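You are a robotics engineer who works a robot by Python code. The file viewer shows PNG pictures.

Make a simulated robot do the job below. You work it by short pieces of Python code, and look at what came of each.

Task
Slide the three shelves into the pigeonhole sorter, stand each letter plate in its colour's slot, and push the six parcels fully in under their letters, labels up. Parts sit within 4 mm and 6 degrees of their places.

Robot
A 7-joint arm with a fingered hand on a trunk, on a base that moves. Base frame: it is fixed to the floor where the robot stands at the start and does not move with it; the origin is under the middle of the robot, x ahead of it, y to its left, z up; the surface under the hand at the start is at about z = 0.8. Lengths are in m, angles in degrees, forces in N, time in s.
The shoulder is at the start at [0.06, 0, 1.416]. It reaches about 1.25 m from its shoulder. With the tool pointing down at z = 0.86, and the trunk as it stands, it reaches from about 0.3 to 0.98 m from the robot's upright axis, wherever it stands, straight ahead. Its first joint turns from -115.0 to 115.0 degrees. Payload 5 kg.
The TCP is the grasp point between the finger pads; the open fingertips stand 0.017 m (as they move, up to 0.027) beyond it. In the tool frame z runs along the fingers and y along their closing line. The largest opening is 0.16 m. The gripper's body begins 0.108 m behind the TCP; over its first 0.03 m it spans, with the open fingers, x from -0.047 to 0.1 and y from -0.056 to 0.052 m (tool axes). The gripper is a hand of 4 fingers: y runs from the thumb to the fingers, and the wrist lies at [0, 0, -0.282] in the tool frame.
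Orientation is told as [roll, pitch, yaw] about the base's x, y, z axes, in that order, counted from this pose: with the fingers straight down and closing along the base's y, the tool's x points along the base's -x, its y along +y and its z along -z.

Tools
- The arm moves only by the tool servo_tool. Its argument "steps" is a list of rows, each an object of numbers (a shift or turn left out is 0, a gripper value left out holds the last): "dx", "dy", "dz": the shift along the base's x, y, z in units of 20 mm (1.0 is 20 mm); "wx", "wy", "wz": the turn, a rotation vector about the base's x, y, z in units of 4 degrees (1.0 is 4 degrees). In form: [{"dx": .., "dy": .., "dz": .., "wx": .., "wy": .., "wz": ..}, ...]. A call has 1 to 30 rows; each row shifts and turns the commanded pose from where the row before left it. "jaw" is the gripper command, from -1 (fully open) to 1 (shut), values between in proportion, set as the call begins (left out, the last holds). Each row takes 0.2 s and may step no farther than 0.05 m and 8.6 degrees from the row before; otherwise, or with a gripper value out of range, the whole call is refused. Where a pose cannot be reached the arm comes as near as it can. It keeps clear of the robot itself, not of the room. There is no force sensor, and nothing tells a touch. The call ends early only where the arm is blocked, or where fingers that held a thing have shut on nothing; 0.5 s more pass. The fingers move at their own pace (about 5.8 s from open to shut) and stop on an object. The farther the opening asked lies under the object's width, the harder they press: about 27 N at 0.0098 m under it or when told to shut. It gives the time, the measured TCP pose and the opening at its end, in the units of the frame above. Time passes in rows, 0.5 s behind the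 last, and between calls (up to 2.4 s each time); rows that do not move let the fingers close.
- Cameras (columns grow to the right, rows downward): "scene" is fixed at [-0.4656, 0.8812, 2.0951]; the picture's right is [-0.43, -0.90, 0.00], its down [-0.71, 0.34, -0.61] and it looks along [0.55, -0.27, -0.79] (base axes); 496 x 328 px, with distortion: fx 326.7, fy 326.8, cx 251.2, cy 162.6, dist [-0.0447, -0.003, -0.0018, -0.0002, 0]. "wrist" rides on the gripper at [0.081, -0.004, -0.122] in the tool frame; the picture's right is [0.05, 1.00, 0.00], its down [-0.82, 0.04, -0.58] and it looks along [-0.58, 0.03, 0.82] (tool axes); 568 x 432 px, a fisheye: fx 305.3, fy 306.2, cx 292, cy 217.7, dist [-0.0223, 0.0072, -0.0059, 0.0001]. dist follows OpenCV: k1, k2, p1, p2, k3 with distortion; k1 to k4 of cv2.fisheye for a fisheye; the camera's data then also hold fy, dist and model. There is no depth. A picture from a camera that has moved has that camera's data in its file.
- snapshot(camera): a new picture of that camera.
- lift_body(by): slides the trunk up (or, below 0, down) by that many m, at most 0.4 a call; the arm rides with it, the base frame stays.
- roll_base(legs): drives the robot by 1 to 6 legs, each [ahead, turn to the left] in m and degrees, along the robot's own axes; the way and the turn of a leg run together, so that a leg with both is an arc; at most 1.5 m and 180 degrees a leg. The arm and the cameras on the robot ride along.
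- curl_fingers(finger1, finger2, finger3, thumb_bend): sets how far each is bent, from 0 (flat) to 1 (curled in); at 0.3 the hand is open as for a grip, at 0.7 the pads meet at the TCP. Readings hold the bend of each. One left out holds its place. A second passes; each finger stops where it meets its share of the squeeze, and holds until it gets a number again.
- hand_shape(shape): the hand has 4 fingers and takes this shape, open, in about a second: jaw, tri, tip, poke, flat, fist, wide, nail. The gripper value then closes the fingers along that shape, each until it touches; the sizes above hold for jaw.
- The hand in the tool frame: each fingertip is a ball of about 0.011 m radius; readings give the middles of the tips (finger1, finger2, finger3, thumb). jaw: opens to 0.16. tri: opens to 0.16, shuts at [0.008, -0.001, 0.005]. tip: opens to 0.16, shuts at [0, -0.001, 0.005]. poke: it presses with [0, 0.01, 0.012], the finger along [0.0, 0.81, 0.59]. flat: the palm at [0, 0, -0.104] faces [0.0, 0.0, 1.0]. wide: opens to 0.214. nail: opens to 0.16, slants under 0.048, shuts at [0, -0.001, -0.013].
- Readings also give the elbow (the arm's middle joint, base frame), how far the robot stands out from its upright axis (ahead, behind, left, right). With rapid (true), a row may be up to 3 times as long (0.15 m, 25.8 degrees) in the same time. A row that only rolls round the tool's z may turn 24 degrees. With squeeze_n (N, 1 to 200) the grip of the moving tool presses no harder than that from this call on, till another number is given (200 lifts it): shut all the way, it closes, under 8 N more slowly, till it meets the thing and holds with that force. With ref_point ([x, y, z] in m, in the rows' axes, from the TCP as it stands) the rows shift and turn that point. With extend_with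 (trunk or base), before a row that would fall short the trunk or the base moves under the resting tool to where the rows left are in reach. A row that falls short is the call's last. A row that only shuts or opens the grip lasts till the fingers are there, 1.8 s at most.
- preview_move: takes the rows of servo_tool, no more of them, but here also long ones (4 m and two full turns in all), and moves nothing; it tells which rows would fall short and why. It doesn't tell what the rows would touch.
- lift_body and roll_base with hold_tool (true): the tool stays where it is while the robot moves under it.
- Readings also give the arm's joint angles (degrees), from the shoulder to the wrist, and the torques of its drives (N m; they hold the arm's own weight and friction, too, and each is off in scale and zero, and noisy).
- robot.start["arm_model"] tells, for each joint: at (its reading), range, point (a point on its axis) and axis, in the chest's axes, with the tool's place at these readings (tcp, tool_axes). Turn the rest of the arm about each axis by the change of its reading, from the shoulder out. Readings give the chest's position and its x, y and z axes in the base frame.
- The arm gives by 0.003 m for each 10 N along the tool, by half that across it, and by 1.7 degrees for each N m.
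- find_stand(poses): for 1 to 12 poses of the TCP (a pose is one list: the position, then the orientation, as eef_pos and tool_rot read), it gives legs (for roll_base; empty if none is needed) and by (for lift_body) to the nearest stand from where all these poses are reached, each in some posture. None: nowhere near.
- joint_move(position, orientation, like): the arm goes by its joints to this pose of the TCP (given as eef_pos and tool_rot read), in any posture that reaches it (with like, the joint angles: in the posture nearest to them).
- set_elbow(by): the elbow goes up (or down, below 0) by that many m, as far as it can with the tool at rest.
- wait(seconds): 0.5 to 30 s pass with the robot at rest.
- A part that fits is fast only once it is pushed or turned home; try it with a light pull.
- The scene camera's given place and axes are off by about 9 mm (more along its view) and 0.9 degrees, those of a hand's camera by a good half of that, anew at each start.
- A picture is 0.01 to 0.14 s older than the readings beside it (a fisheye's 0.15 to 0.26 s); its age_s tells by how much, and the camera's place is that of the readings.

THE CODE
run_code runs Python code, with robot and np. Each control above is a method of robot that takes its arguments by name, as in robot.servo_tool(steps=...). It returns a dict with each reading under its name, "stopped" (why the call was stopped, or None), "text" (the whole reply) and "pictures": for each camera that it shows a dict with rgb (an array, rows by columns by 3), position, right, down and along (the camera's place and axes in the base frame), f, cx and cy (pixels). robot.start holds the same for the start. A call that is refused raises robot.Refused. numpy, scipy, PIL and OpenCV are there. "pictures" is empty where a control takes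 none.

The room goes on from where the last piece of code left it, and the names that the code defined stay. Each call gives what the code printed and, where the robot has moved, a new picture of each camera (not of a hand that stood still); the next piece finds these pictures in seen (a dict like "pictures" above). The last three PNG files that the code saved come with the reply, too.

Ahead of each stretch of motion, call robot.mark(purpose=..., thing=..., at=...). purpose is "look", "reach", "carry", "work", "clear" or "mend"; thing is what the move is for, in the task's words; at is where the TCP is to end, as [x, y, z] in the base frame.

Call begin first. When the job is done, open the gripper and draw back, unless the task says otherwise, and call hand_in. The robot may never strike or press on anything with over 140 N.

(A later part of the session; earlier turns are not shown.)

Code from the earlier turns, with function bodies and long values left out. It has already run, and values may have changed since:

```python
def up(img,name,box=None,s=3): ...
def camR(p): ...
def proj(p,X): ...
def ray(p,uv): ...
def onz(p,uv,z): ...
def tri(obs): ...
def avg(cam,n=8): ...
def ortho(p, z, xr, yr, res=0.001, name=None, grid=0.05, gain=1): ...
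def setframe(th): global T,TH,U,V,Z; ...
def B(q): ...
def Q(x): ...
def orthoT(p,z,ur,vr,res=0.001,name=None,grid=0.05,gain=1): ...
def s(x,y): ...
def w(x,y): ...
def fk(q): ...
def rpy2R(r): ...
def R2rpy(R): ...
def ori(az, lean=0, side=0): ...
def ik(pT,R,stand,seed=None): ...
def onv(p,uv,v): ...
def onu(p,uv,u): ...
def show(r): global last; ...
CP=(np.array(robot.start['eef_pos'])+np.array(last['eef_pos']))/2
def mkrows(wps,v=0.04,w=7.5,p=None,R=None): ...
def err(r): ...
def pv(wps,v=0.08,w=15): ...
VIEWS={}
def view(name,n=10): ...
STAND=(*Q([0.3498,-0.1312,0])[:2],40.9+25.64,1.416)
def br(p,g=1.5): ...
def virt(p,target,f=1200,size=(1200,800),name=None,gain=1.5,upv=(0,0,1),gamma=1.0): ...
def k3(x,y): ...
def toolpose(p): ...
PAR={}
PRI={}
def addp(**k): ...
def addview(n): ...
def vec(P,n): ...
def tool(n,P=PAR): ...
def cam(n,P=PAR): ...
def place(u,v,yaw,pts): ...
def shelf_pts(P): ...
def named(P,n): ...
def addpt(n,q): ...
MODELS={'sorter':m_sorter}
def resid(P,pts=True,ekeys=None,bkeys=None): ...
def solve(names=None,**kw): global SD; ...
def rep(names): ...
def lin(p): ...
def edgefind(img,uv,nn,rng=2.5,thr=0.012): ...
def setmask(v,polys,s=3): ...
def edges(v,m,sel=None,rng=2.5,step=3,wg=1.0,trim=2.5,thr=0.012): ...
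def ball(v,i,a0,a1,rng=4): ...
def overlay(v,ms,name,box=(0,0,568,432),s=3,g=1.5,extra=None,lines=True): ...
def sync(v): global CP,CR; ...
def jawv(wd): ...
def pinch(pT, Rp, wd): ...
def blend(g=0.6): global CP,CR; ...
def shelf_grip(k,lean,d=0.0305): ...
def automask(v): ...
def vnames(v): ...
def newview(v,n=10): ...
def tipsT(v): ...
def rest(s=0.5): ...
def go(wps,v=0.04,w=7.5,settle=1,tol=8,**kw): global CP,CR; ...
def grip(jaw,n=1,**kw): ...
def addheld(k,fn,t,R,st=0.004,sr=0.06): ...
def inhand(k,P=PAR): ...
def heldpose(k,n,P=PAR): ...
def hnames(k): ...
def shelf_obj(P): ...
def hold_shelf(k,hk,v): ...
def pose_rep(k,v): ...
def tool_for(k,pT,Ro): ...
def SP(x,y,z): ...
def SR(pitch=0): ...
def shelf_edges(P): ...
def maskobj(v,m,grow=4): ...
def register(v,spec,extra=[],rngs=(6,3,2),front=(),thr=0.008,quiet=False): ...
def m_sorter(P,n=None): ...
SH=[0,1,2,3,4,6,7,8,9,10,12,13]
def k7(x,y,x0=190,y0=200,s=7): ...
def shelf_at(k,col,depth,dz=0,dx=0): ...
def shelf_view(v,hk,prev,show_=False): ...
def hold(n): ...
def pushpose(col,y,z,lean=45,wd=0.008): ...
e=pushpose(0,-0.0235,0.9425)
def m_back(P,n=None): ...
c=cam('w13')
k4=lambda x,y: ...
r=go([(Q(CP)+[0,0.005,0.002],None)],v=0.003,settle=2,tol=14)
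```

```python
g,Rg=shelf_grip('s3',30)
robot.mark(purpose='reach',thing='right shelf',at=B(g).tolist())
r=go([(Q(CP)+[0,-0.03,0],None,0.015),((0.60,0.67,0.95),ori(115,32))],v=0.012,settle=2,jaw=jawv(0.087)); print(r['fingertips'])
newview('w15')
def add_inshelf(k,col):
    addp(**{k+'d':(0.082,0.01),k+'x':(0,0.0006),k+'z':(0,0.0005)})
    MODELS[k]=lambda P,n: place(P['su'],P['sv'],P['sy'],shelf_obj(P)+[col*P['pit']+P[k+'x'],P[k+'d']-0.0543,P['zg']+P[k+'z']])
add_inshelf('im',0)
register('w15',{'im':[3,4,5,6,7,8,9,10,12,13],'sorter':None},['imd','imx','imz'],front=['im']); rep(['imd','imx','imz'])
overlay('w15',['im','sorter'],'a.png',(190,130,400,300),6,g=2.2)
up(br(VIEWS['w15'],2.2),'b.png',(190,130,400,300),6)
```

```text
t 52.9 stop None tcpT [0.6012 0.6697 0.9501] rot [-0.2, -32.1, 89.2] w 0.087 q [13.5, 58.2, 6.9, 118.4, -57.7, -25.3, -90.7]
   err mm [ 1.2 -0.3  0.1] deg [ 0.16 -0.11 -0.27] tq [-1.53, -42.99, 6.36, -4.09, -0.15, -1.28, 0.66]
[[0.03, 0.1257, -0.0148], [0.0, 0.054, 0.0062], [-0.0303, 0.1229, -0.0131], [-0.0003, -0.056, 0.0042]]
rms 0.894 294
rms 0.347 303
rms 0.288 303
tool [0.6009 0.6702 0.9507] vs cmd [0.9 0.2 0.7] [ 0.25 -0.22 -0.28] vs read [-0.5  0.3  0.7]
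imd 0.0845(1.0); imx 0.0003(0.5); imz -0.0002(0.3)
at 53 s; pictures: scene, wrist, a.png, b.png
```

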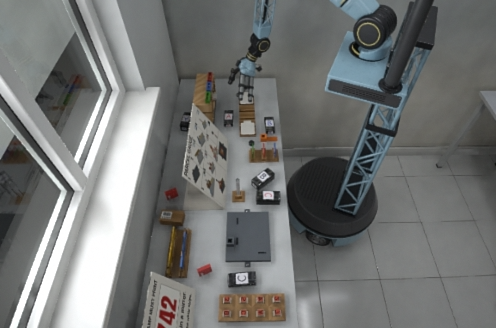

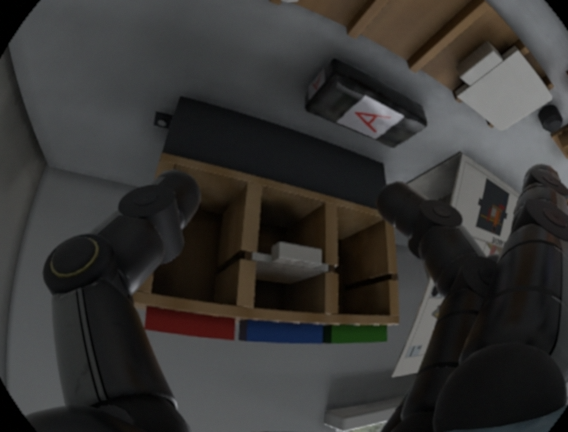

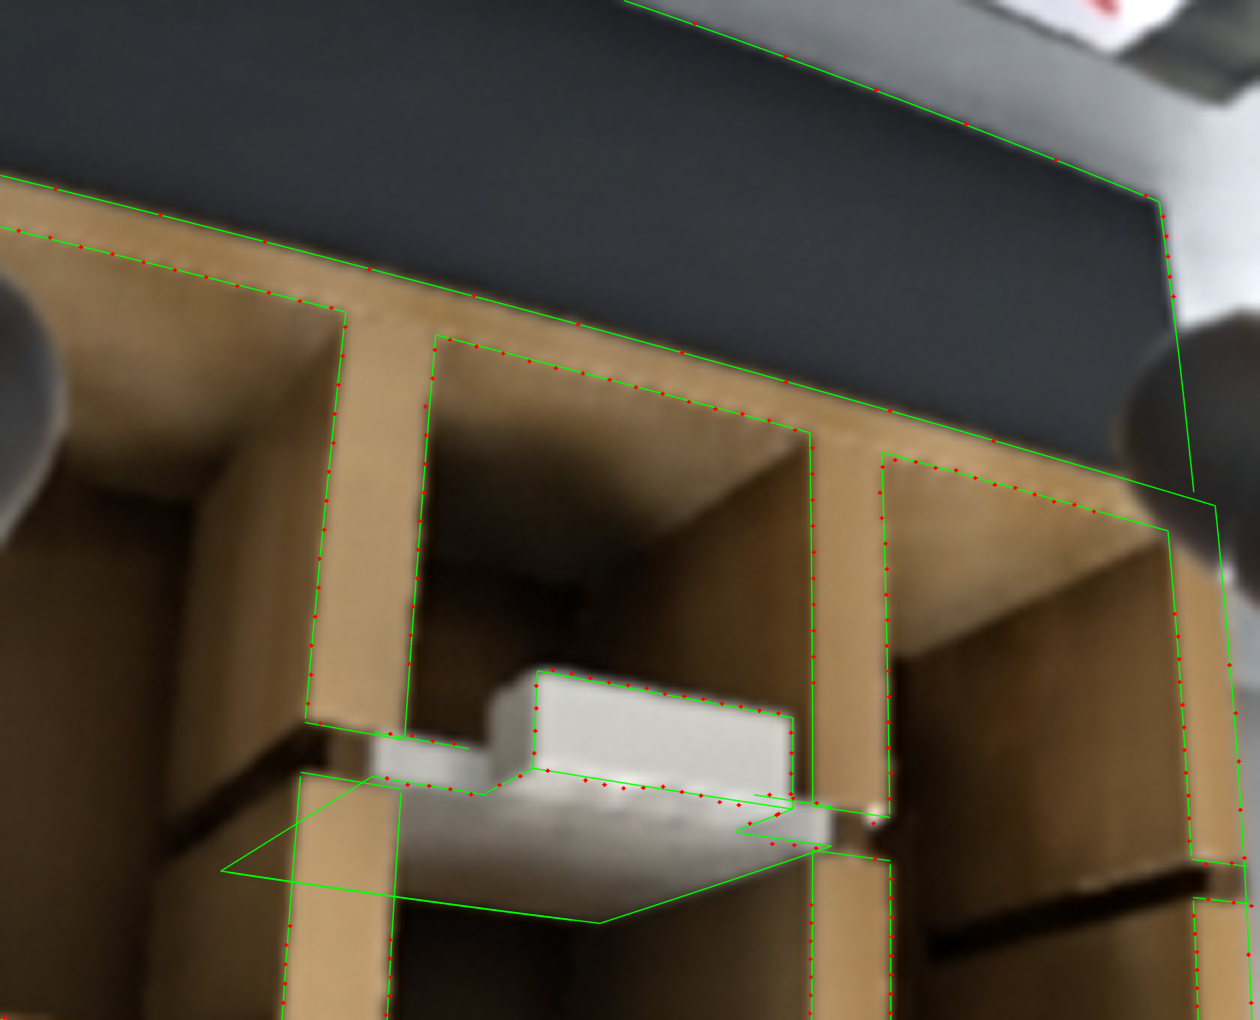

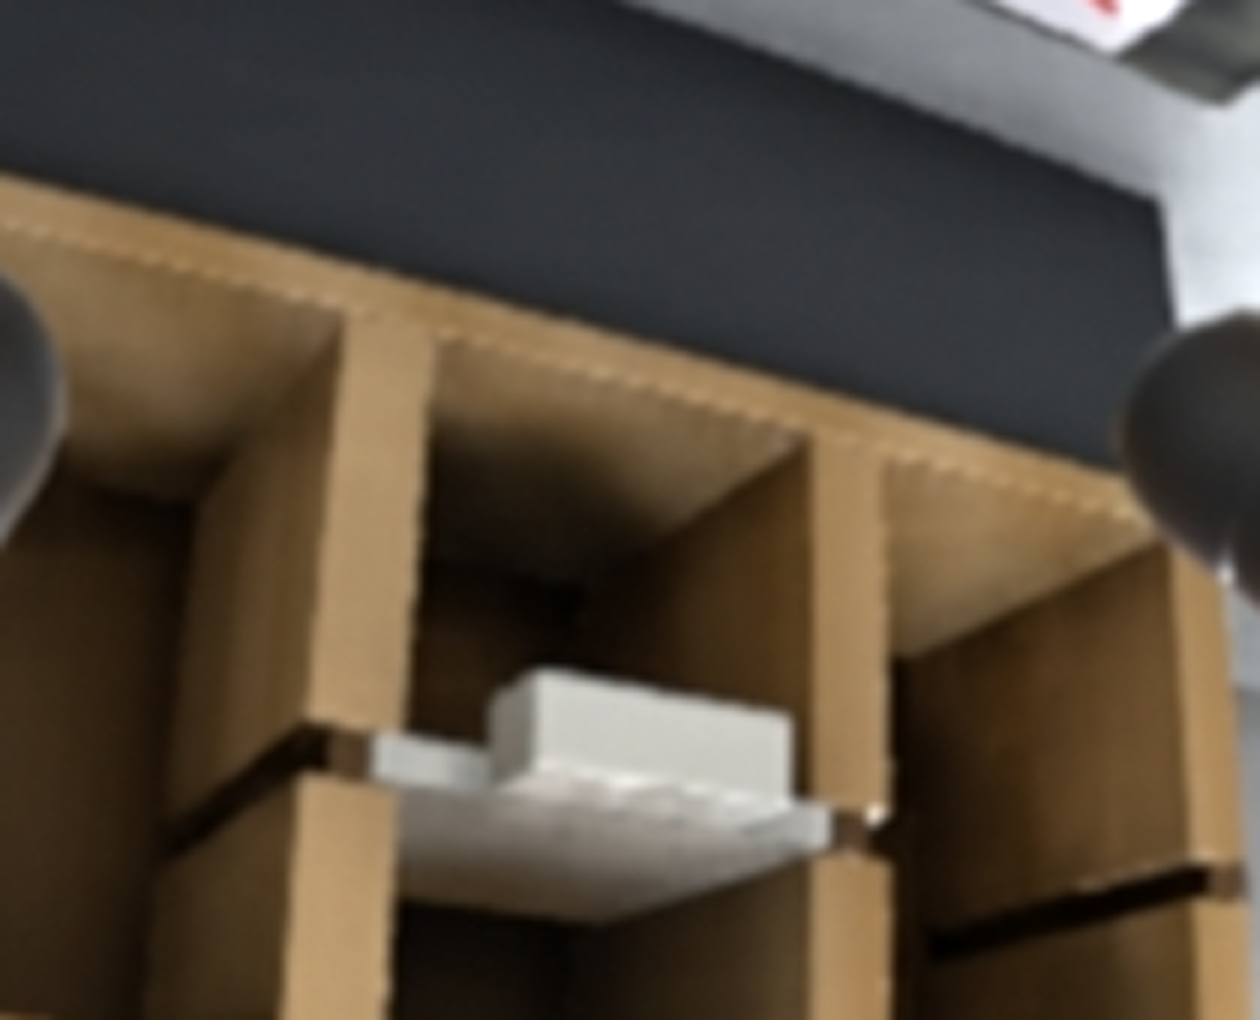

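```python
c=cam('w15'); print('wall/table edge',Q(onz(c,[(20,100),(47,163)],0.8)), Q(onz(cam('w2'),[k3(50,130),k3(130,420),k3(220,590)],0.8)))
sync('w15')
g,Rg=shelf_grip('s3',28); g=g-[0,0,0.0005]
print(ik(g,Rg,STAND,seed=np.array([10,73,0,95,-140,-36,-70])))
```

```text
wall/table edge [[0.8793 0.8503 0.8   ]
 [0.8742 1.0086 0.8   ]] [[0.8765 0.501  0.8   ]
 [0.8866 0.6459 0.8   ]
 [0.8801 0.7535 0.8   ]]
(array([  14.,   75.,   -0.,   88., -148.,  -41.,  -69.]), 0.0, array([0.7 , 0.48, 1.5 ]))
at 53 s; pictures: none, as the robot has not moved
```

```python
g,Rg=shelf_grip('s3',26); g=g-[0,0,0.0005]
robot.mark(purpose='reach',thing='right shelf',at=B(g).tolist())
r=go([(g+[-0.005,0,0.045],Rg),(g+[0,0,0.018],Rg,0.014)],v=0.03,settle=2); print(r['fingertips'],Q(r['elbow']))
newview('w16'); register('w16',{'s1':[0,1,2],'s3':SH,'sorter':None})
```

```text
t 55.6 stop None tcpT [0.6727 0.6078 0.8399] rot [1.9, -26.0, 155.7] w 0.087 q [5.5, 73.5, -10.4, 90.6, -134.1, -44.2, -76.4]
   err mm [ 0.3  0.7 -3.3] deg [-0.65 -0.02  0.26] tq [-2.56, -49.58, 0.44, -5.54, 0.01, -1.0, 0.21]
[[0.03, 0.1257, -0.0148], [0.0, 0.054, 0.0062], [-0.0303, 0.1229, -0.0131], [-0.0003, -0.056, 0.0042]] [0.6431 0.5164 1.5164]
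rms 0.814 191
rms 0.46 191
rms 0.347 190
tool [0.6726 0.6076 0.8407] vs cmd [ 0.2  0.4 -2.5] [-0.52  0.07  0.2 ] vs read [ 0.6 -0.4  0.5]
at 56 s; pictures: scene, wrist
```

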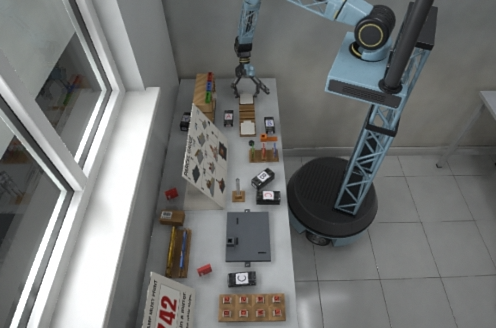

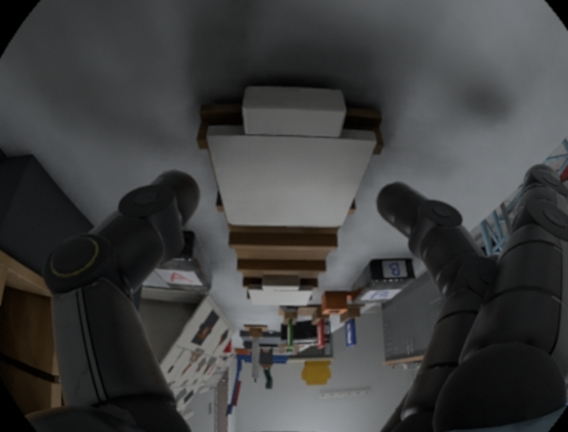

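```python
sync('w16')
r=go([(g,Rg)],v=0.008,settle=1)
newview('w17'); register('w17',{'s1':[0,1,2],'s3':SH,'sorter':None}); tp=tipsT('w17'); print(tp)
if abs(tp[1,2]-0.8207)<0.0018 and abs(tp[3,2]-0.8207)<0.0018:
    r=grip(jawv(0.056),1,squeeze_n=20)
    sync('w17'); newview('w18'); hold_shelf('s3','h18','w17')
    register('w18',{'h18':SH,'s1':[0,1,2],'sorter':None},hnames('h18'),rngs=(7,4,2),front=['h18']); pose_rep('h18','w18')
```

```text
t 56.3 stop None tcpT [0.6731 0.6061 0.8254] rot [1.3, -25.9, 155.9] w 0.087 q [6.4, 74.9, -9.3, 89.7, -134.3, -43.0, -76.8]
   err mm [ 0.7 -1.1  0.2] deg [-0.1 -0.1  0.2] tq [-2.09, -48.55, -0.35, -6.67, 0.08, -1.18, 0.39]
rms 1.438 194
rms 0.5 196
rms 0.384 195
tool [0.6724 0.6069 0.8283] vs cmd [-0.  -0.3  3.1] [-0.   -0.04  0.17] vs read [-0.1  0.2  2.2]
[[0.7104 0.4825 0.8308]
 [0.6717 0.5527 0.8238]
 [0.6554 0.4838 0.8556]
 [0.6683 0.6627 0.8236]]
at 56 s; pictures: scene, wrist
```

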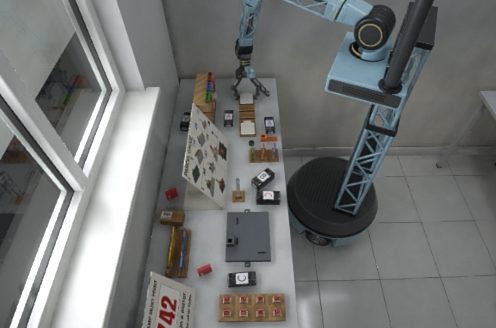

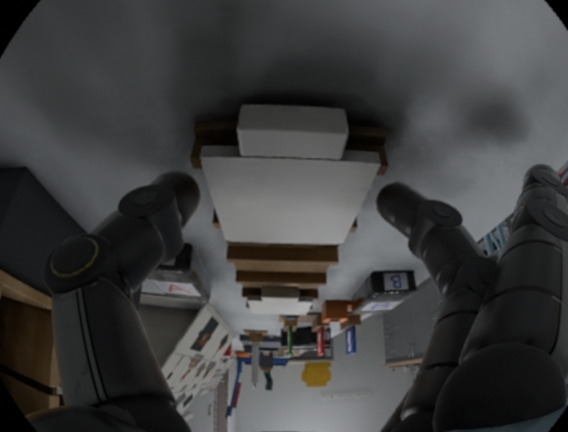

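```python
r=grip(jawv(0.056),1,squeeze_n=20)
newview('w18'); hold_shelf('s3','h18','w18')
register('w18',{'h18':SH,'s1':[0,1,2],'sorter':None},hnames('h18'),rngs=(7,4,2),front=['h18']); pose_rep('h18','w18'); print(tipsT('w18'))
```

```text
t 57.6 stop None tcpT [0.6734 0.6059 0.8254] rot [1.3, -25.8, 155.8] w 0.0662 q [6.4, 74.9, -9.3, 89.7, -134.3, -42.9, -76.9]
   tips [[0.0307, 0.1132, -0.0061], [0.0002, 0.0433, 0.0064], [-0.0297, 0.1117, -0.0038], [-0.0006, -0.047, 0.0043]]
rms 1.1 173
rms 0.548 173
rms 0.282 171
tool [0.6727 0.6067 0.8259] vs cmd [ 0.2 -0.4  0.7] [-0.05 -0.16  0.1 ] vs read [-0.2  0.3 -0.2]
h18 pos [0.6711 0.6075 0.822 ] rot xyz [-0.33  0.24 91.48] in-hand shift [ 0.   0.1 -1.2] [-0.33  0.23  0.1 ]
[[0.7069 0.4945 0.8202]
 [0.6716 0.5633 0.8209]
 [0.6515 0.4946 0.8444]
 [0.6686 0.6536 0.8214]]
at 58 s; pictures: scene, wrist
```

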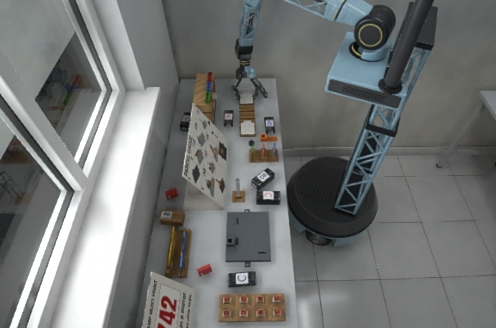

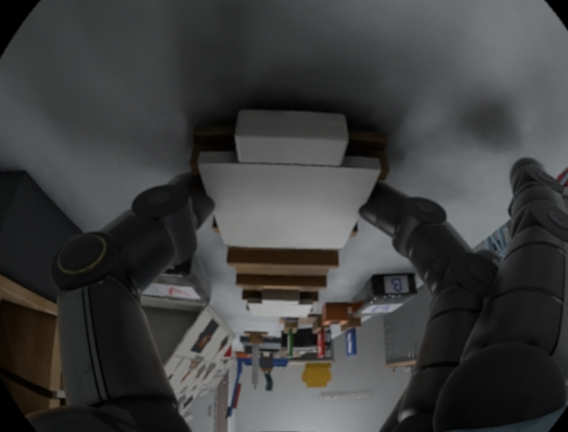

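```python
sync('w18')
a=shelf_at('h18',1,-0.035); b=shelf_at('h18',1,-0.004)
robot.mark(purpose='carry',thing='right shelf',at=B(b[0]).tolist())
r=go([(Q(CP)+[0,0,0.01],None,0.01),(Q(CP)+[-0.003,0.003,0.035],None,0.025),a,(*shelf_at('h18',1,-0.012),0.012),(*b,0.004)],v=0.03,settle=3); print(r['fingertips'])
shelf_view('w19','h19','h18')
```

```text
t 62.4 stop None tcpT [0.622  0.7213 0.9515] rot [0.5, -26.0, 64.6] w 0.0662 q [-0.3, 56.9, -0.9, 114.0, -37.9, -18.6, -74.9]
   err mm [ 1.2 -0.5  1.6] deg [-0.17 -0.42 -0.1 ] tq [-2.79, -45.16, 2.3, -6.23, 0.05, -1.24, 0.22]
[[0.0293, 0.0951, 0.005], [0.0002, 0.0433, 0.0064], [-0.0304, 0.0976, 0.0038], [-0.0006, -0.047, 0.0043]]
rms 0.546 231
rms 0.342 232
rms 0.34 233
tool [0.6209 0.7217 0.9515] vs cmd [ 0.1 -0.1  1.6] [-0.15 -0.5  -0.16] vs read [-0.6  0.5 -0.5]
h19 pos [0.6216 0.7234 0.9476] rot xyz [-0.1  -0.41 -0.09] in-hand shift [-0.1  0.2  0.1] [0.04 0.09 0.04]
at 62 s; pictures: scene, wrist
```

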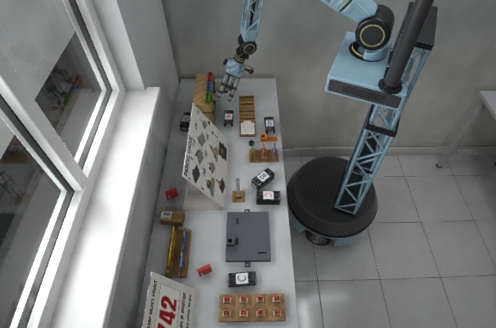

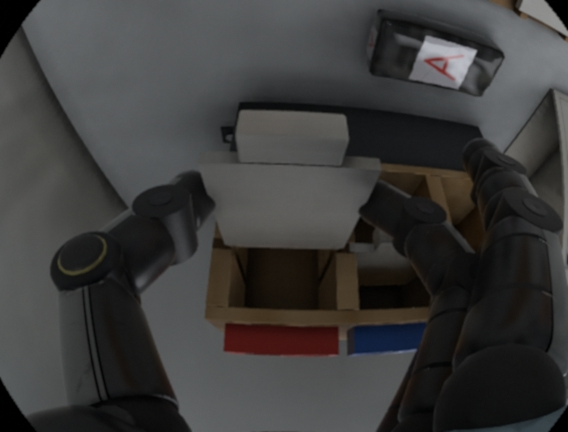

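```python
sync('w19')
robot.mark(purpose='work',thing='right shelf',at=B(shelf_at('h19',1,0.024)[0]).tolist())
r=go([shelf_at('h19',1,-0.001,dz=0.0009),shelf_at('h19',1,0.010,dz=0.0009)],v=0.004,settle=3)
shelf_view('w20','h20','h19')
```

```text
t 63.9 stop None tcpT [0.6203 0.735  0.9517] rot [1.0, -26.0, 64.2] w 0.0666 q [0.7, 57.3, 0.9, 112.1, -39.2, -16.7, -73.8]
   err mm [-0.7 -0.7  0.8] deg [-0.13  0.12 -0.23] tq [-2.37, -45.15, 2.49, -7.26, -0.02, -1.06, 0.41]
rms 0.396 236
rms 0.4 245
rms 0.405 244
tool [0.6201 0.7356 0.9511] vs cmd [-0.9 -0.1  0.3] [-0.11  0.09 -0.22] vs read [ 0.5  0.8 -0.5]
h20 pos [0.6207 0.7373 0.9472] rot xyz [-1.52 -0.19 -0.2 ] in-hand shift [-0.  0.  0.] [-1.41 -0.28 -0.01]
at 64 s; pictures: scene, wrist
```

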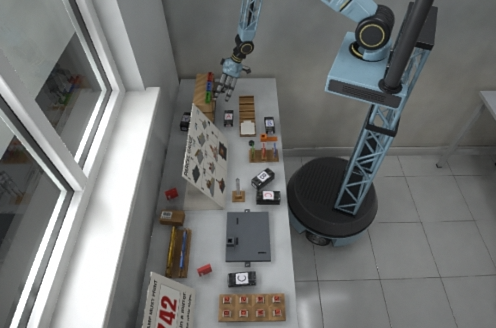

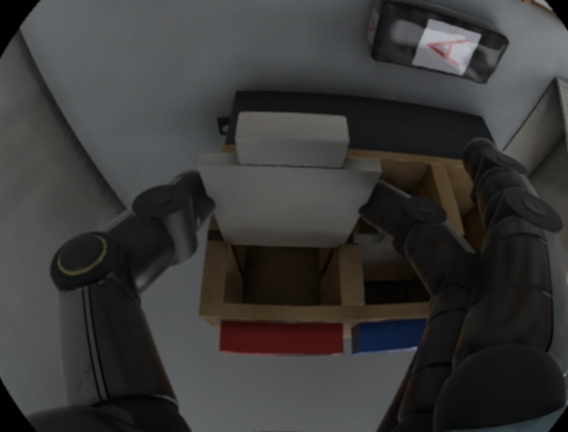

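```python
sync('w20')
r=go([shelf_at('h19',1,0.024,dz=0.0003,dx=-0.0003)],v=0.004,settle=3); print(r['fingertips'])
shelf_view('w21','h21','h20')
assert abs(Q(heldpose('h21','w21')[0])[1]-0.7513)<0.0025
sync('w21')
robot.mark(purpose='reach',thing="right shelf's handle",at=B(pushpose(1,-0.094,0.937)[0]).tolist())
r=go(hold(2)+[(Q(CP)+[0,-0.002,0],None),pushpose(1,-0.076,PAR['zg']-0.003,36)],v=0.015,settle=0,jaw=jawv(0.084)); print(r['fingertips'])
r=go([pushpose(1,-0.094,0.937)],v=0.005,settle=7,jaw=jawv(0.008)); print(r['fingertips'])
newview('w22'); register('w22',{'sorter':None}); print(tipsT('w22'))
up(br(VIEWS['w22'],2.5),'a.png',(220,160,360,260),5)
print(onv(cam('w22'),[(289,188),(289,211)],0.706))
```

```text
t 65.5 stop None tcpT [0.6223 0.7495 0.9492] rot [1.0, -26.2, 64.5] w 0.0666 q [1.2, 57.9, 1.9, 110.2, -40.1, -15.3, -73.3]
   err mm [ 1.5 -0.2 -1.1] deg [0.07 0.12 0.07] tq [-2.36, -44.51, 2.33, -7.74, -0.23, -1.24, 0.45]
[[0.0293, 0.0951, 0.005], [0.0002, 0.0433, 0.0064], [-0.0304, 0.0976, 0.0038], [-0.0006, -0.047, 0.0043]]
rms 0.561 237
rms 0.405 237
rms 0.378 236
tool [0.6206 0.7494 0.95  ] vs cmd [-0.1 -0.2 -0.3] [0.14 0.05 0.1 ] vs read [-1.  -0.2 -0.5]
h21 pos [0.6213 0.7513 0.946 ] rot xyz [-0.13 -0.    0.02] in-hand shift [-0.1 -0.1  0.1] [ 1.14  0.23 -0.09]
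t 68.2 stop None tcpT [0.6209 0.7015 0.9453] rot [0.0, -35.8, 64.4] w 0.085 q [-2.3, 59.7, -5.8, 119.7, -30.4, -37.6, -82.1]
   err mm [-0.5 -1.2 -1.3] deg [-0.2  -0.    0.02] tq [-3.56, -42.74, 1.77, -3.71, 0.02, -1.45, 0.33]
[[0.0296, 0.1242, -0.0154], [-0.0001, 0.0534, 0.005], [-0.0298, 0.1218, -0.0133], [0.0002, -0.0549, 0.0045]]
t 70.8 stop None tcpT [0.6223 0.684  0.9396] rot [0.1, -44.9, 64.2] w 0.0075 q [-0.6, 63.8, -6.7, 123.1, -28.2, -53.6, -86.9]
   err mm [ 0.9 -0.1 -0.9] deg [-0.1   0.07 -0.11] tq [-2.64, -42.88, 1.45, -2.34, -0.18, -1.7, 0.66]
[[0.0298, 0.1238, -0.0135], [0.0004, 0.0141, 0.0059], [-0.0301, 0.1248, -0.0153], [-0.0005, -0.0162, 0.0042]]
rms 1.18 214
rms 0.612 214
rms 0.383 207
tool [0.6227 0.6839 0.9396] vs cmd [ 1.3 -0.2 -1. ] [-0.12 -0.01 -0.11] vs read [ 0.1 -0.1 -0.1]
[[0.4988 0.6535 0.9281]
 [0.6086 0.6878 0.9351]
 [0.4979 0.6947 0.9716]
 [0.6389 0.6872 0.9369]]
[[0.6224 0.706  0.9251]
 [0.622  0.706  0.9377]]
at 71 s; pictures: scene, wrist, a.png
```

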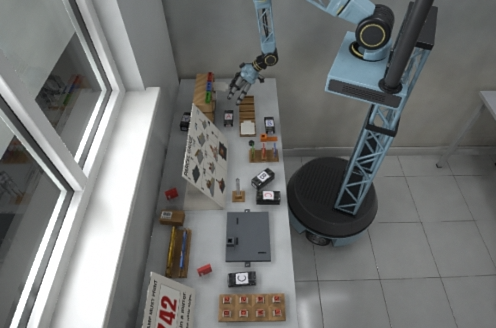

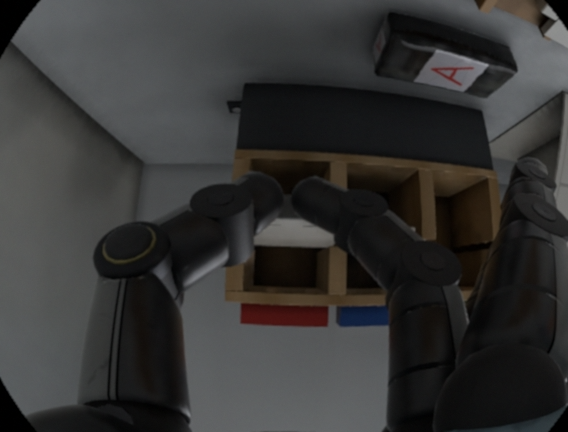

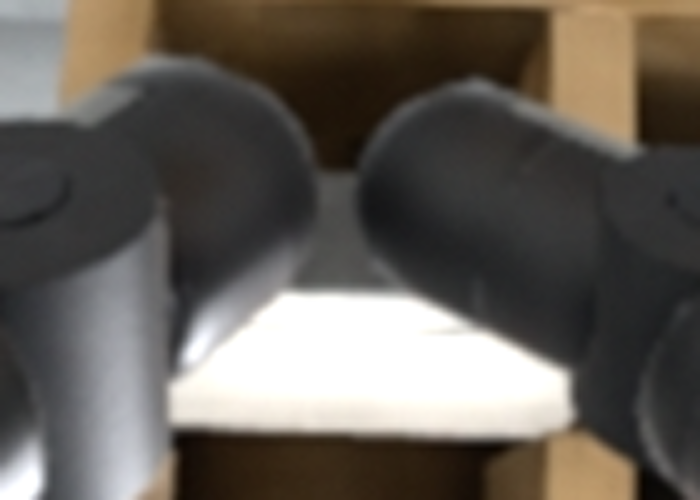

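```python
sync('w22')
e=pushpose(1,-0.0235,0.9425)
robot.mark(purpose='work',thing='right shelf',at=B(e[0]).tolist())
r=go([pushpose(1,-0.088,0.936),pushpose(1,-0.067,0.940),pushpose(1,-0.031,0.9425),(*e,0.004)],v=0.008,settle=2,tol=12); print(r['fingertips'])
newview('w23'); register('w23',{'sorter':None}); print(tipsT('w23'))
```

```text
t 73.6 stop None tcpT [0.6205 0.7479 0.9461] rot [0.3, -44.7, 64.1] w 0.0081 q [-2.8, 63.2, -5.3, 116.3, -27.6, -46.2, -83.4]
   err mm [-0.9 -6.7  0.1] deg [-0.3   0.21 -0.07] tq [-5.29, -49.02, 4.29, -10.5, 0.3, -3.93, 0.48]
[[0.0299, 0.1252, -0.0147], [0.0004, 0.0141, 0.0059], [-0.0301, 0.1248, -0.0153], [0.0006, -0.0152, 0.0026]]
rms 0.987 216
rms 0.47 221
rms 0.348 218
tool [0.6199 0.7487 0.9459] vs cmd [-1.5 -5.9 -0.1] [-0.29  0.09 -0.14] vs read [ 0.   0.2 -0.5]
[[0.4946 0.7174 0.9355]
 [0.6058 0.7526 0.9415]
 [0.4952 0.7596 0.9782]
 [0.6351 0.7501 0.9436]]
at 74 s; pictures: scene, wrist
```

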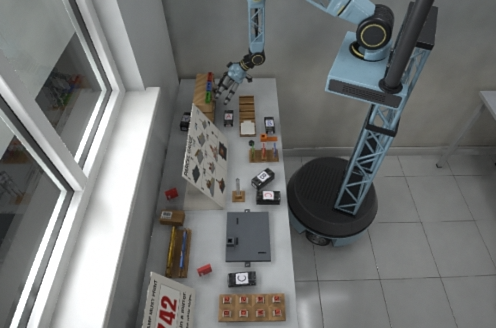

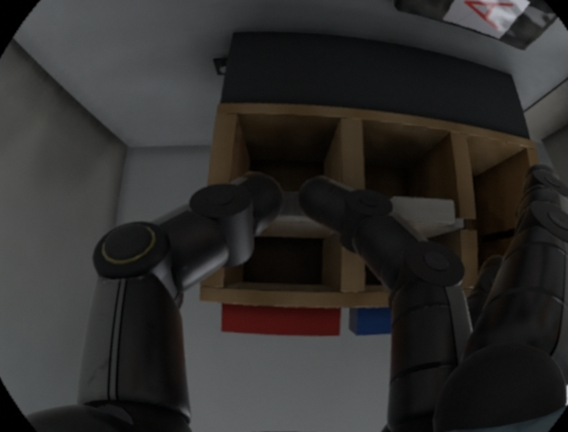

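```python
g,Rg=shelf_grip('s1',12); g=g-[0,0,0.0005]
robot.mark(purpose='reach',thing='left shelf',at=B(g).tolist())
r=go([(Q(CP)+[0,-0.03,0],None,0.015),(g+[0.01,0,0.05],Rg)],v=0.025,settle=0,jaw=jawv(0.087)); print(r['fingertips'],r['bend'])
r=robot.curl_fingers(finger1=0.41,finger3=0.41); show(r); print(r['fingertips'],r['bend'])
```

```text
t 77.7 stop None tcpT [0.4379 0.6003 0.8764] rot [1.4, -12.3, 156.0] w 0.0876 q [-25.2, 63.8, -14.0, 114.5, -101.7, -25.0, -84.4]
   err mm [-3.6 -1.   0.8] deg [-0.22  0.29  0.28] tq [-4.15, -44.03, -1.11, -2.34, -0.22, -0.38, 0.51]
[[0.0299, 0.1252, -0.0147], [0.0013, 0.0538, 0.0072], [-0.0301, 0.1248, -0.0153], [-0.0001, -0.0566, 0.0051]] [0.01, 0.48, 0.01, 0.48]
t 79.7 stop None tcpT [0.4401 0.6    0.8754] rot [1.4, -12.3, 156.0] w 0.133 q [-25.1, 63.9, -14.0, 114.4, -101.7, -25.1, -84.4]
[[0.0297, 0.0878, 0.0055], [0.0013, 0.0538, 0.0072], [-0.0298, 0.0864, 0.0064], [0.0003, -0.0569, 0.0042]] [0.31, 0.48, 0.32, 0.42]
at 80 s; pictures: scene, wrist
```

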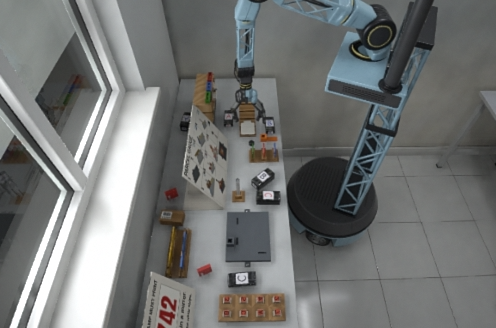

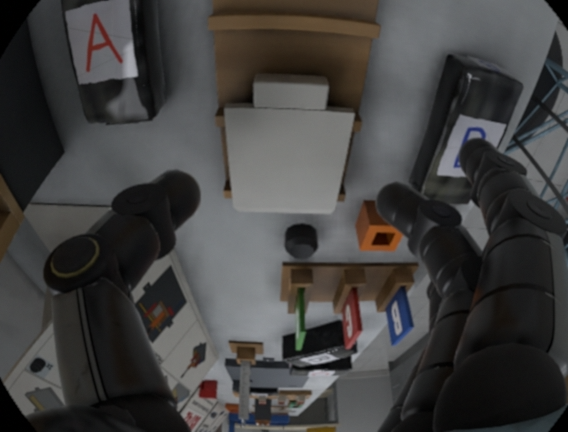

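```python
newview('w24'); register('w24',{'s1':SH,'sorter':None}); sync('w24')
r=go([(g+[0.002,0,0.026],Rg)],v=0.008,settle=3); print(r['fingertips'],r['bend'])
newview('w25'); register('w25',{'s1':SH,'sorter':None}); print(tipsT('w25'))
up(br(VIEWS['w25'],1.8),'a.png',(230,200,460,390),6)
```

```text
rms 1.32 151
rms 0.265 158
rms 0.251 165
tool [0.4391 0.6013 0.877 ] vs cmd [-2.4  0.   1.4] [-0.15  0.27  0.25] vs read [-1.  -0.1  0.9]
t 81.3 stop None tcpT [0.4358 0.6014 0.8512] rot [1.1, -11.8, 155.9] w 0.1146 q [-24.3, 66.3, -12.1, 113.1, -98.6, -23.1, -87.2]
   err mm [ 2.3  0.1 -0.4] deg [ 0.08 -0.2   0.12] tq [-1.59, -42.17, -1.54, -2.46, -0.19, -0.55, 0.36]
[[0.0296, 0.0689, 0.007], [0.0013, 0.0538, 0.0072], [-0.0292, 0.0689, 0.0071], [0.0003, -0.0569, 0.0042]] [0.41, 0.48, 0.41, 0.45]
rms 1.789 143
rms 0.23 143
rms 0.226 143
tool [0.4345 0.601  0.8521] vs cmd [ 1.  -0.3  0.5] [ 0.09 -0.19  0.04] vs read [-0.4 -0.3  0.7]
[[0.4641 0.5327 0.8405]
 [0.4359 0.5471 0.8458]
 [0.4065 0.5312 0.8524]
 [0.4323 0.6577 0.8469]]
at 81 s; pictures: scene, wrist, a.png
```

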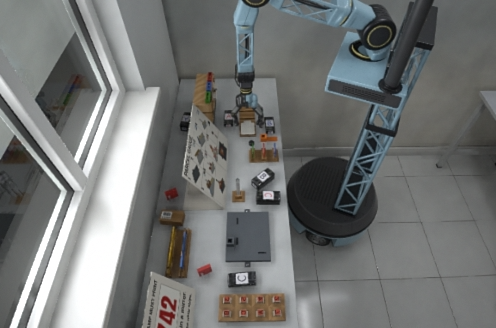

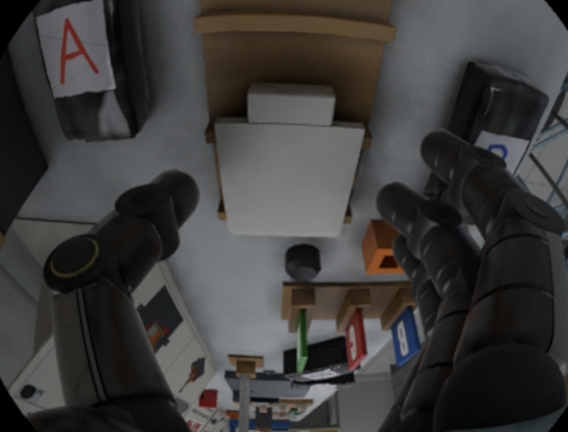

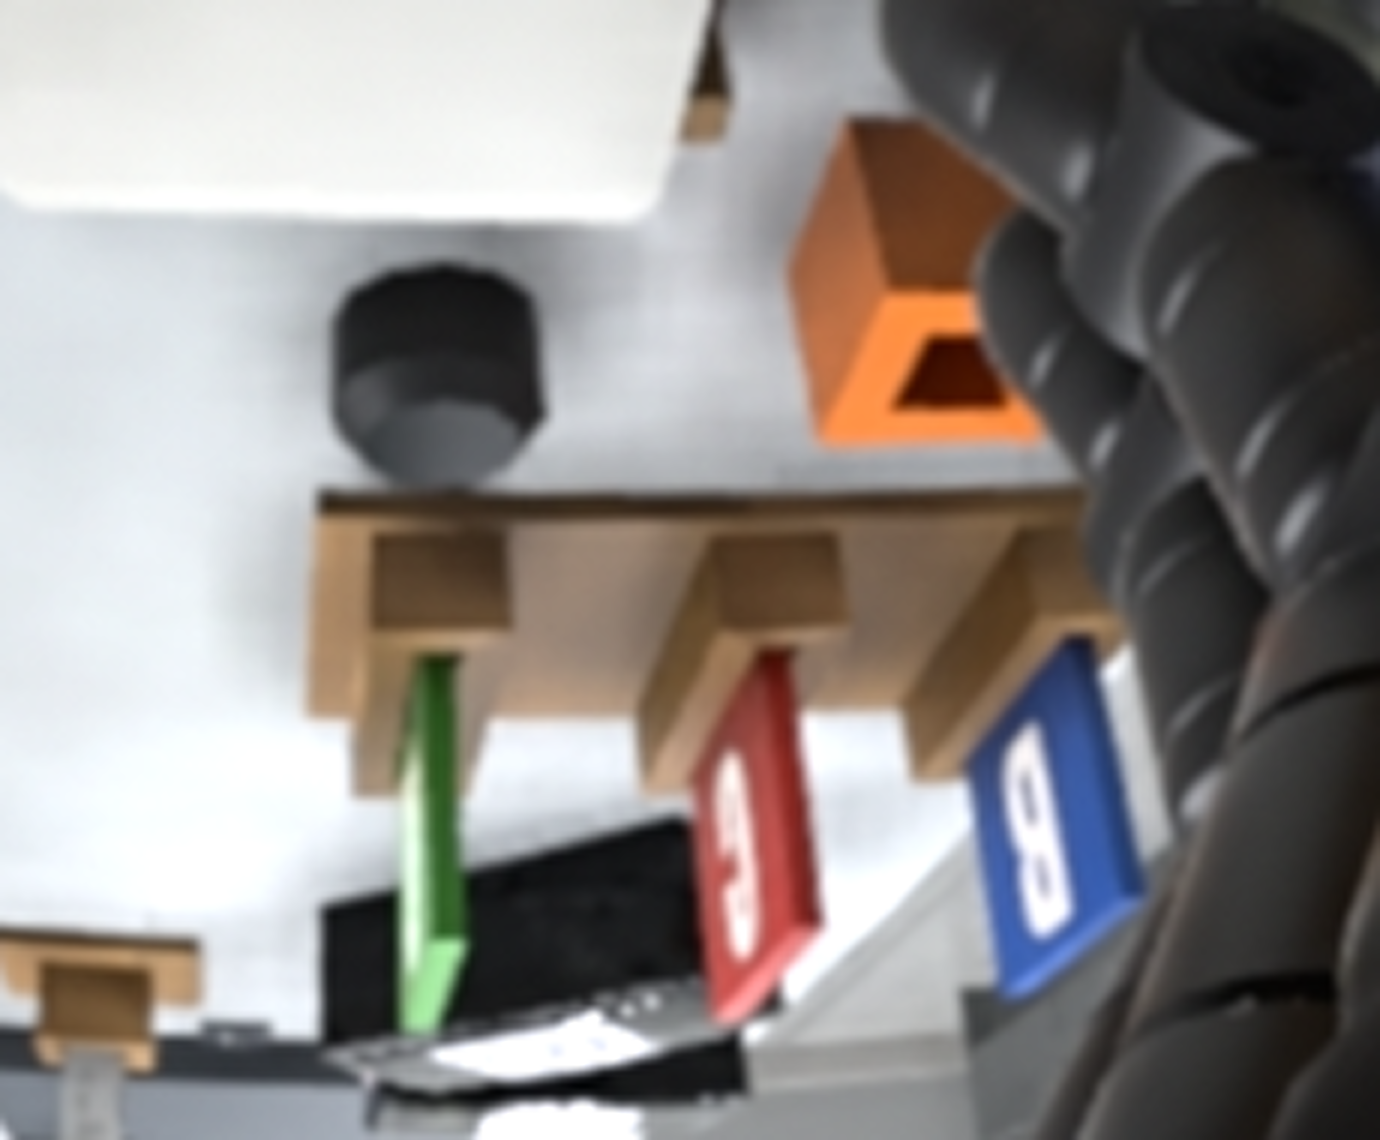

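```python
sync('w25')
r=go([(g+[0,0,0.0006],Rg)],v=0.009,settle=2)
assert abs(Q(r['eef_pos'])[2]-g[2])<0.0022
r=robot.curl_fingers(finger2=0.60,thumb_bend=0.60); show(r); print(r['fingertips'],r['bend'])
```

```text
t 82.4 stop None tcpT [0.4316 0.6009 0.8243] rot [1.1, -11.8, 155.9] w 0.1145 q [-23.5, 69.2, -10.8, 111.1, -96.3, -21.9, -89.3]
   err mm [ 0.1 -0.4 -1.9] deg [ 0.08 -0.2   0.12] tq [-2.9, -44.53, -0.27, -2.92, 0.21, -0.49, 0.39]
t 83.6 stop None tcpT [0.4314 0.6011 0.8246] rot [1.3, -11.9, 155.8] w 0.0941 q [-23.6, 69.2, -10.9, 111.1, -96.5, -22.0, -89.1]
[[0.0296, 0.0689, 0.007], [0.0003, 0.0553, 0.0069], [-0.0292, 0.0689, 0.0071], [0.0001, -0.0342, 0.0049]] [0.41, 0.48, 0.41, 0.59]
at 84 s; pictures: scene, wrist
```

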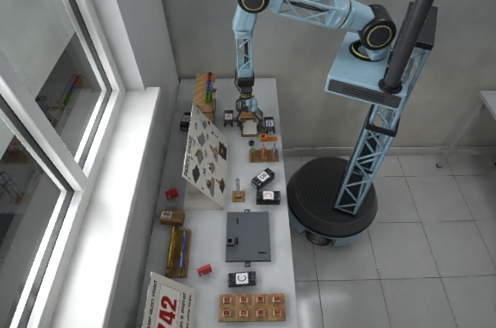

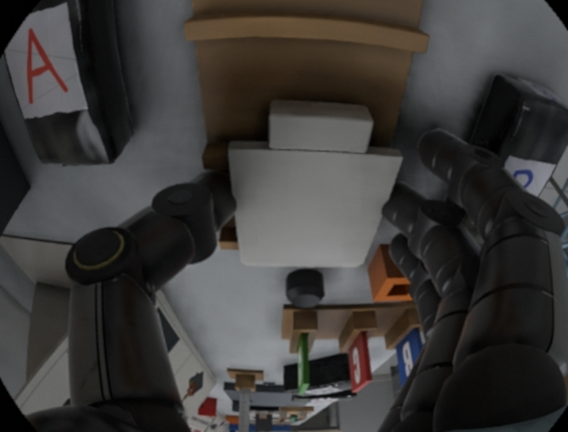

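```python
newview('w26'); hold_shelf('s1','h26','w26'); PAR['h26T1']=PRI['h26T1']=0.011
register('w26',{'h26':SH},hnames('h26'),rngs=(9,6,4,2)); pose_rep('h26','w26'); print(tipsT('w26'))
b=shelf_at('h26',-1,-0.004)
robot.mark(purpose='carry',thing='left shelf',at=B(b[0]).tolist())
blend()
r=go([(Q(CP)+[0,0,0.008],None,0.008),(Q(CP)+[0.002,0.003,0.028],None,0.02)],settle=3); print(r['fingertips'],r['bend'])
newview('w27'); addheld('h27',shelf_obj,*inhand('h26'))
register('w27',{'h27':SH},hnames('h27'),rngs=(9,6,4,2)); pose_rep('h27','w27')
```

```text
rms 3.109 115
rms 0.358 116
rms 0.342 117
rms 0.266 116
tool [0.4312 0.6013 0.8255] vs cmd [-0.3  0.  -0.7] [-0.01 -0.07  0.11] vs read [0. 0. 0.]
h26 pos [0.4311 0.5908 0.8212] rot xyz [-0.11 -0.5  91.37] in-hand shift [-0.1 10.7  0.3] [-0.11 -0.5  -0.04]
[[0.4608 0.5331 0.8139]
 [0.4317 0.5459 0.8198]
 [0.4032 0.5315 0.826 ]
 [0.4292 0.6354 0.82  ]]
t 85.0 stop None tcpT [0.4336 0.603  0.8545] rot [1.1, -11.8, 155.7] w 0.0925 q [-24.5, 66.1, -12.4, 113.0, -99.1, -23.3, -86.4]
   err mm [ 0.1 -1.2  1.3] deg [ 0.15 -0.14 -0.12] tq [-2.44, -43.74, -1.59, -2.76, -0.07, -0.57, 0.2]
[[0.0296, 0.0689, 0.007], [-0.0004, 0.0567, 0.0063], [-0.0292, 0.0689, 0.0071], [-0.0001, -0.0343, 0.0034]] [0.41, 0.47, 0.41, 0.6]
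rms 2.986 111
rms 0.453 105
rms 0.472 111
rms 0.416 110
tool [0.4334 0.6033 0.8543] vs cmd [-0.  -0.8  1. ] [ 0.2  -0.11 -0.09] vs read [0. 0. 0.]
h27 pos [0.4336 0.5907 0.8503] rot xyz [-0.37 -1.95 91.01] in-hand shift [ 0.1  2.1 -0.4] [-0.16 -1.32 -0.2 ]
at 85 s; pictures: scene, wrist
```

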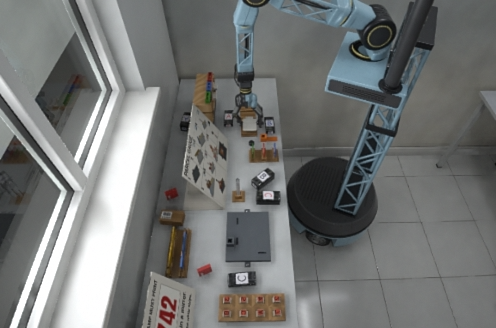

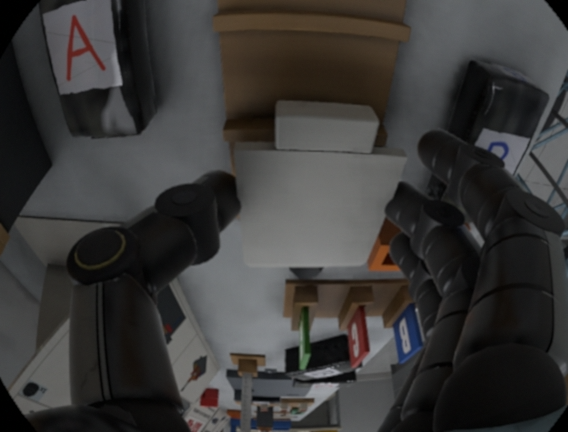

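```python
r=robot.curl_fingers(finger2=0.62); show(r); print(r['fingertips'],r['bend'])
newview('w28'); addheld('h28',shelf_obj,*inhand('h27'))
register('w28',{'h28':SH},hnames('h28'),rngs=(12,8,4,2)); pose_rep('h28','w28')
overlay('w28',['h28'],'a.png',(150,80,480,290),3,g=2)
```

```text
t 86.0 stop None tcpT [0.4337 0.603  0.8543] rot [1.1, -11.8, 155.7] w 0.0914 q [-24.6, 66.1, -12.4, 113.0, -99.1, -23.3, -86.4]
[[0.0296, 0.0689, 0.007], [-0.0009, 0.058, 0.0082], [-0.0292, 0.0689, 0.0071], [-0.0002, -0.0332, 0.0037]] [0.41, 0.46, 0.41, 0.6]
rms 3.141 110
rms 2.911 114
rms 0.366 113
rms 0.356 113
tool [0.4335 0.6034 0.8541] vs cmd [ 0.  -0.7  0.9] [ 0.2  -0.11 -0.08] vs read [ 0.  0. -0.]
h28 pos [0.4332 0.5919 0.8492] rot xyz [-0.34 -1.69 91.06] in-hand shift [-0.2 -1.2  1. ] [0.04 0.26 0.04]
at 86 s; pictures: scene, wrist, a.png
```

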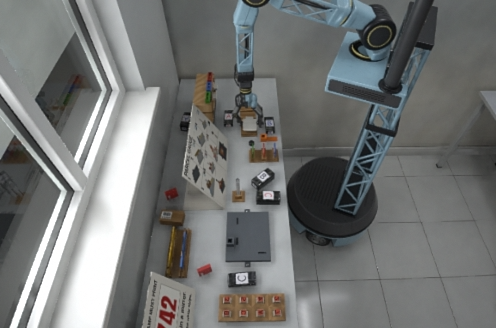

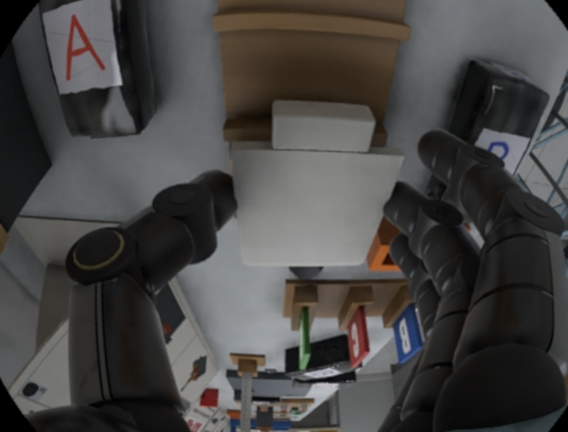

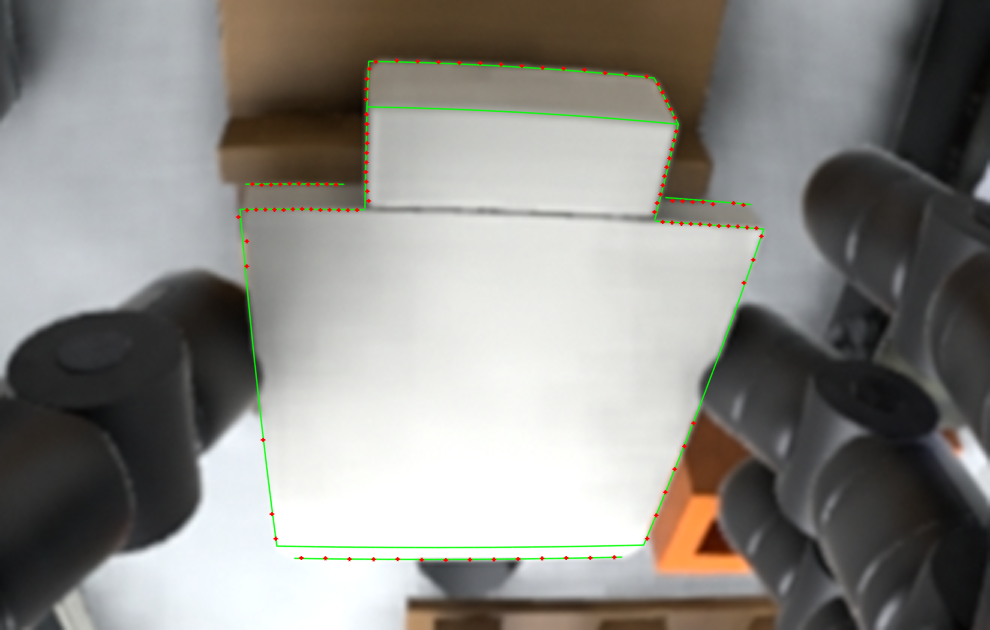

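```python
sync('w28')
a=shelf_at('h28',-1,-0.035); b=shelf_at('h28',-1,-0.004)
robot.mark(purpose='carry',thing='left shelf',at=B(b[0]).tolist())
r=go([a,(*shelf_at('h28',-1,-0.012),0.012),(*b,0.004)],v=0.03,settle=3); print(r['fingertips'])
shelf_view('w29','h29','h28',True)
```

```text
t 90.0 stop None tcpT [0.4735 0.7243 0.9489] rot [3.1, -12.4, 64.4] w 0.0903 q [-17.6, 55.8, -3.7, 111.3, -97.0, -8.0, -0.1]
   err mm [-0.1  1.5 -1.7] deg [0.23 0.31 0.12] tq [-0.94, -45.3, 1.12, -7.18, -0.01, -0.3, 0.45]
[[0.0296, 0.0689, 0.007], [0.0002, 0.0587, 0.0091], [-0.0292, 0.0689, 0.0071], [0.0007, -0.0319, 0.0041]]
rms 0.766 235
rms 0.503 235
rms 0.44 232
tool [0.4734 0.7245 0.949 ] vs cmd [-0.2  1.7 -1.6] [0.29 0.35 0.11] vs read [ 0.   0.2 -0.7]
h29 pos [0.4617 0.724  0.9464] rot xyz [-0.23 -0.72 -0.03] in-hand shift [ 0.6  0.1 -2. ] [-0.52 -1.08 -0.17]
at 90 s; pictures: scene, wrist, a.png
```

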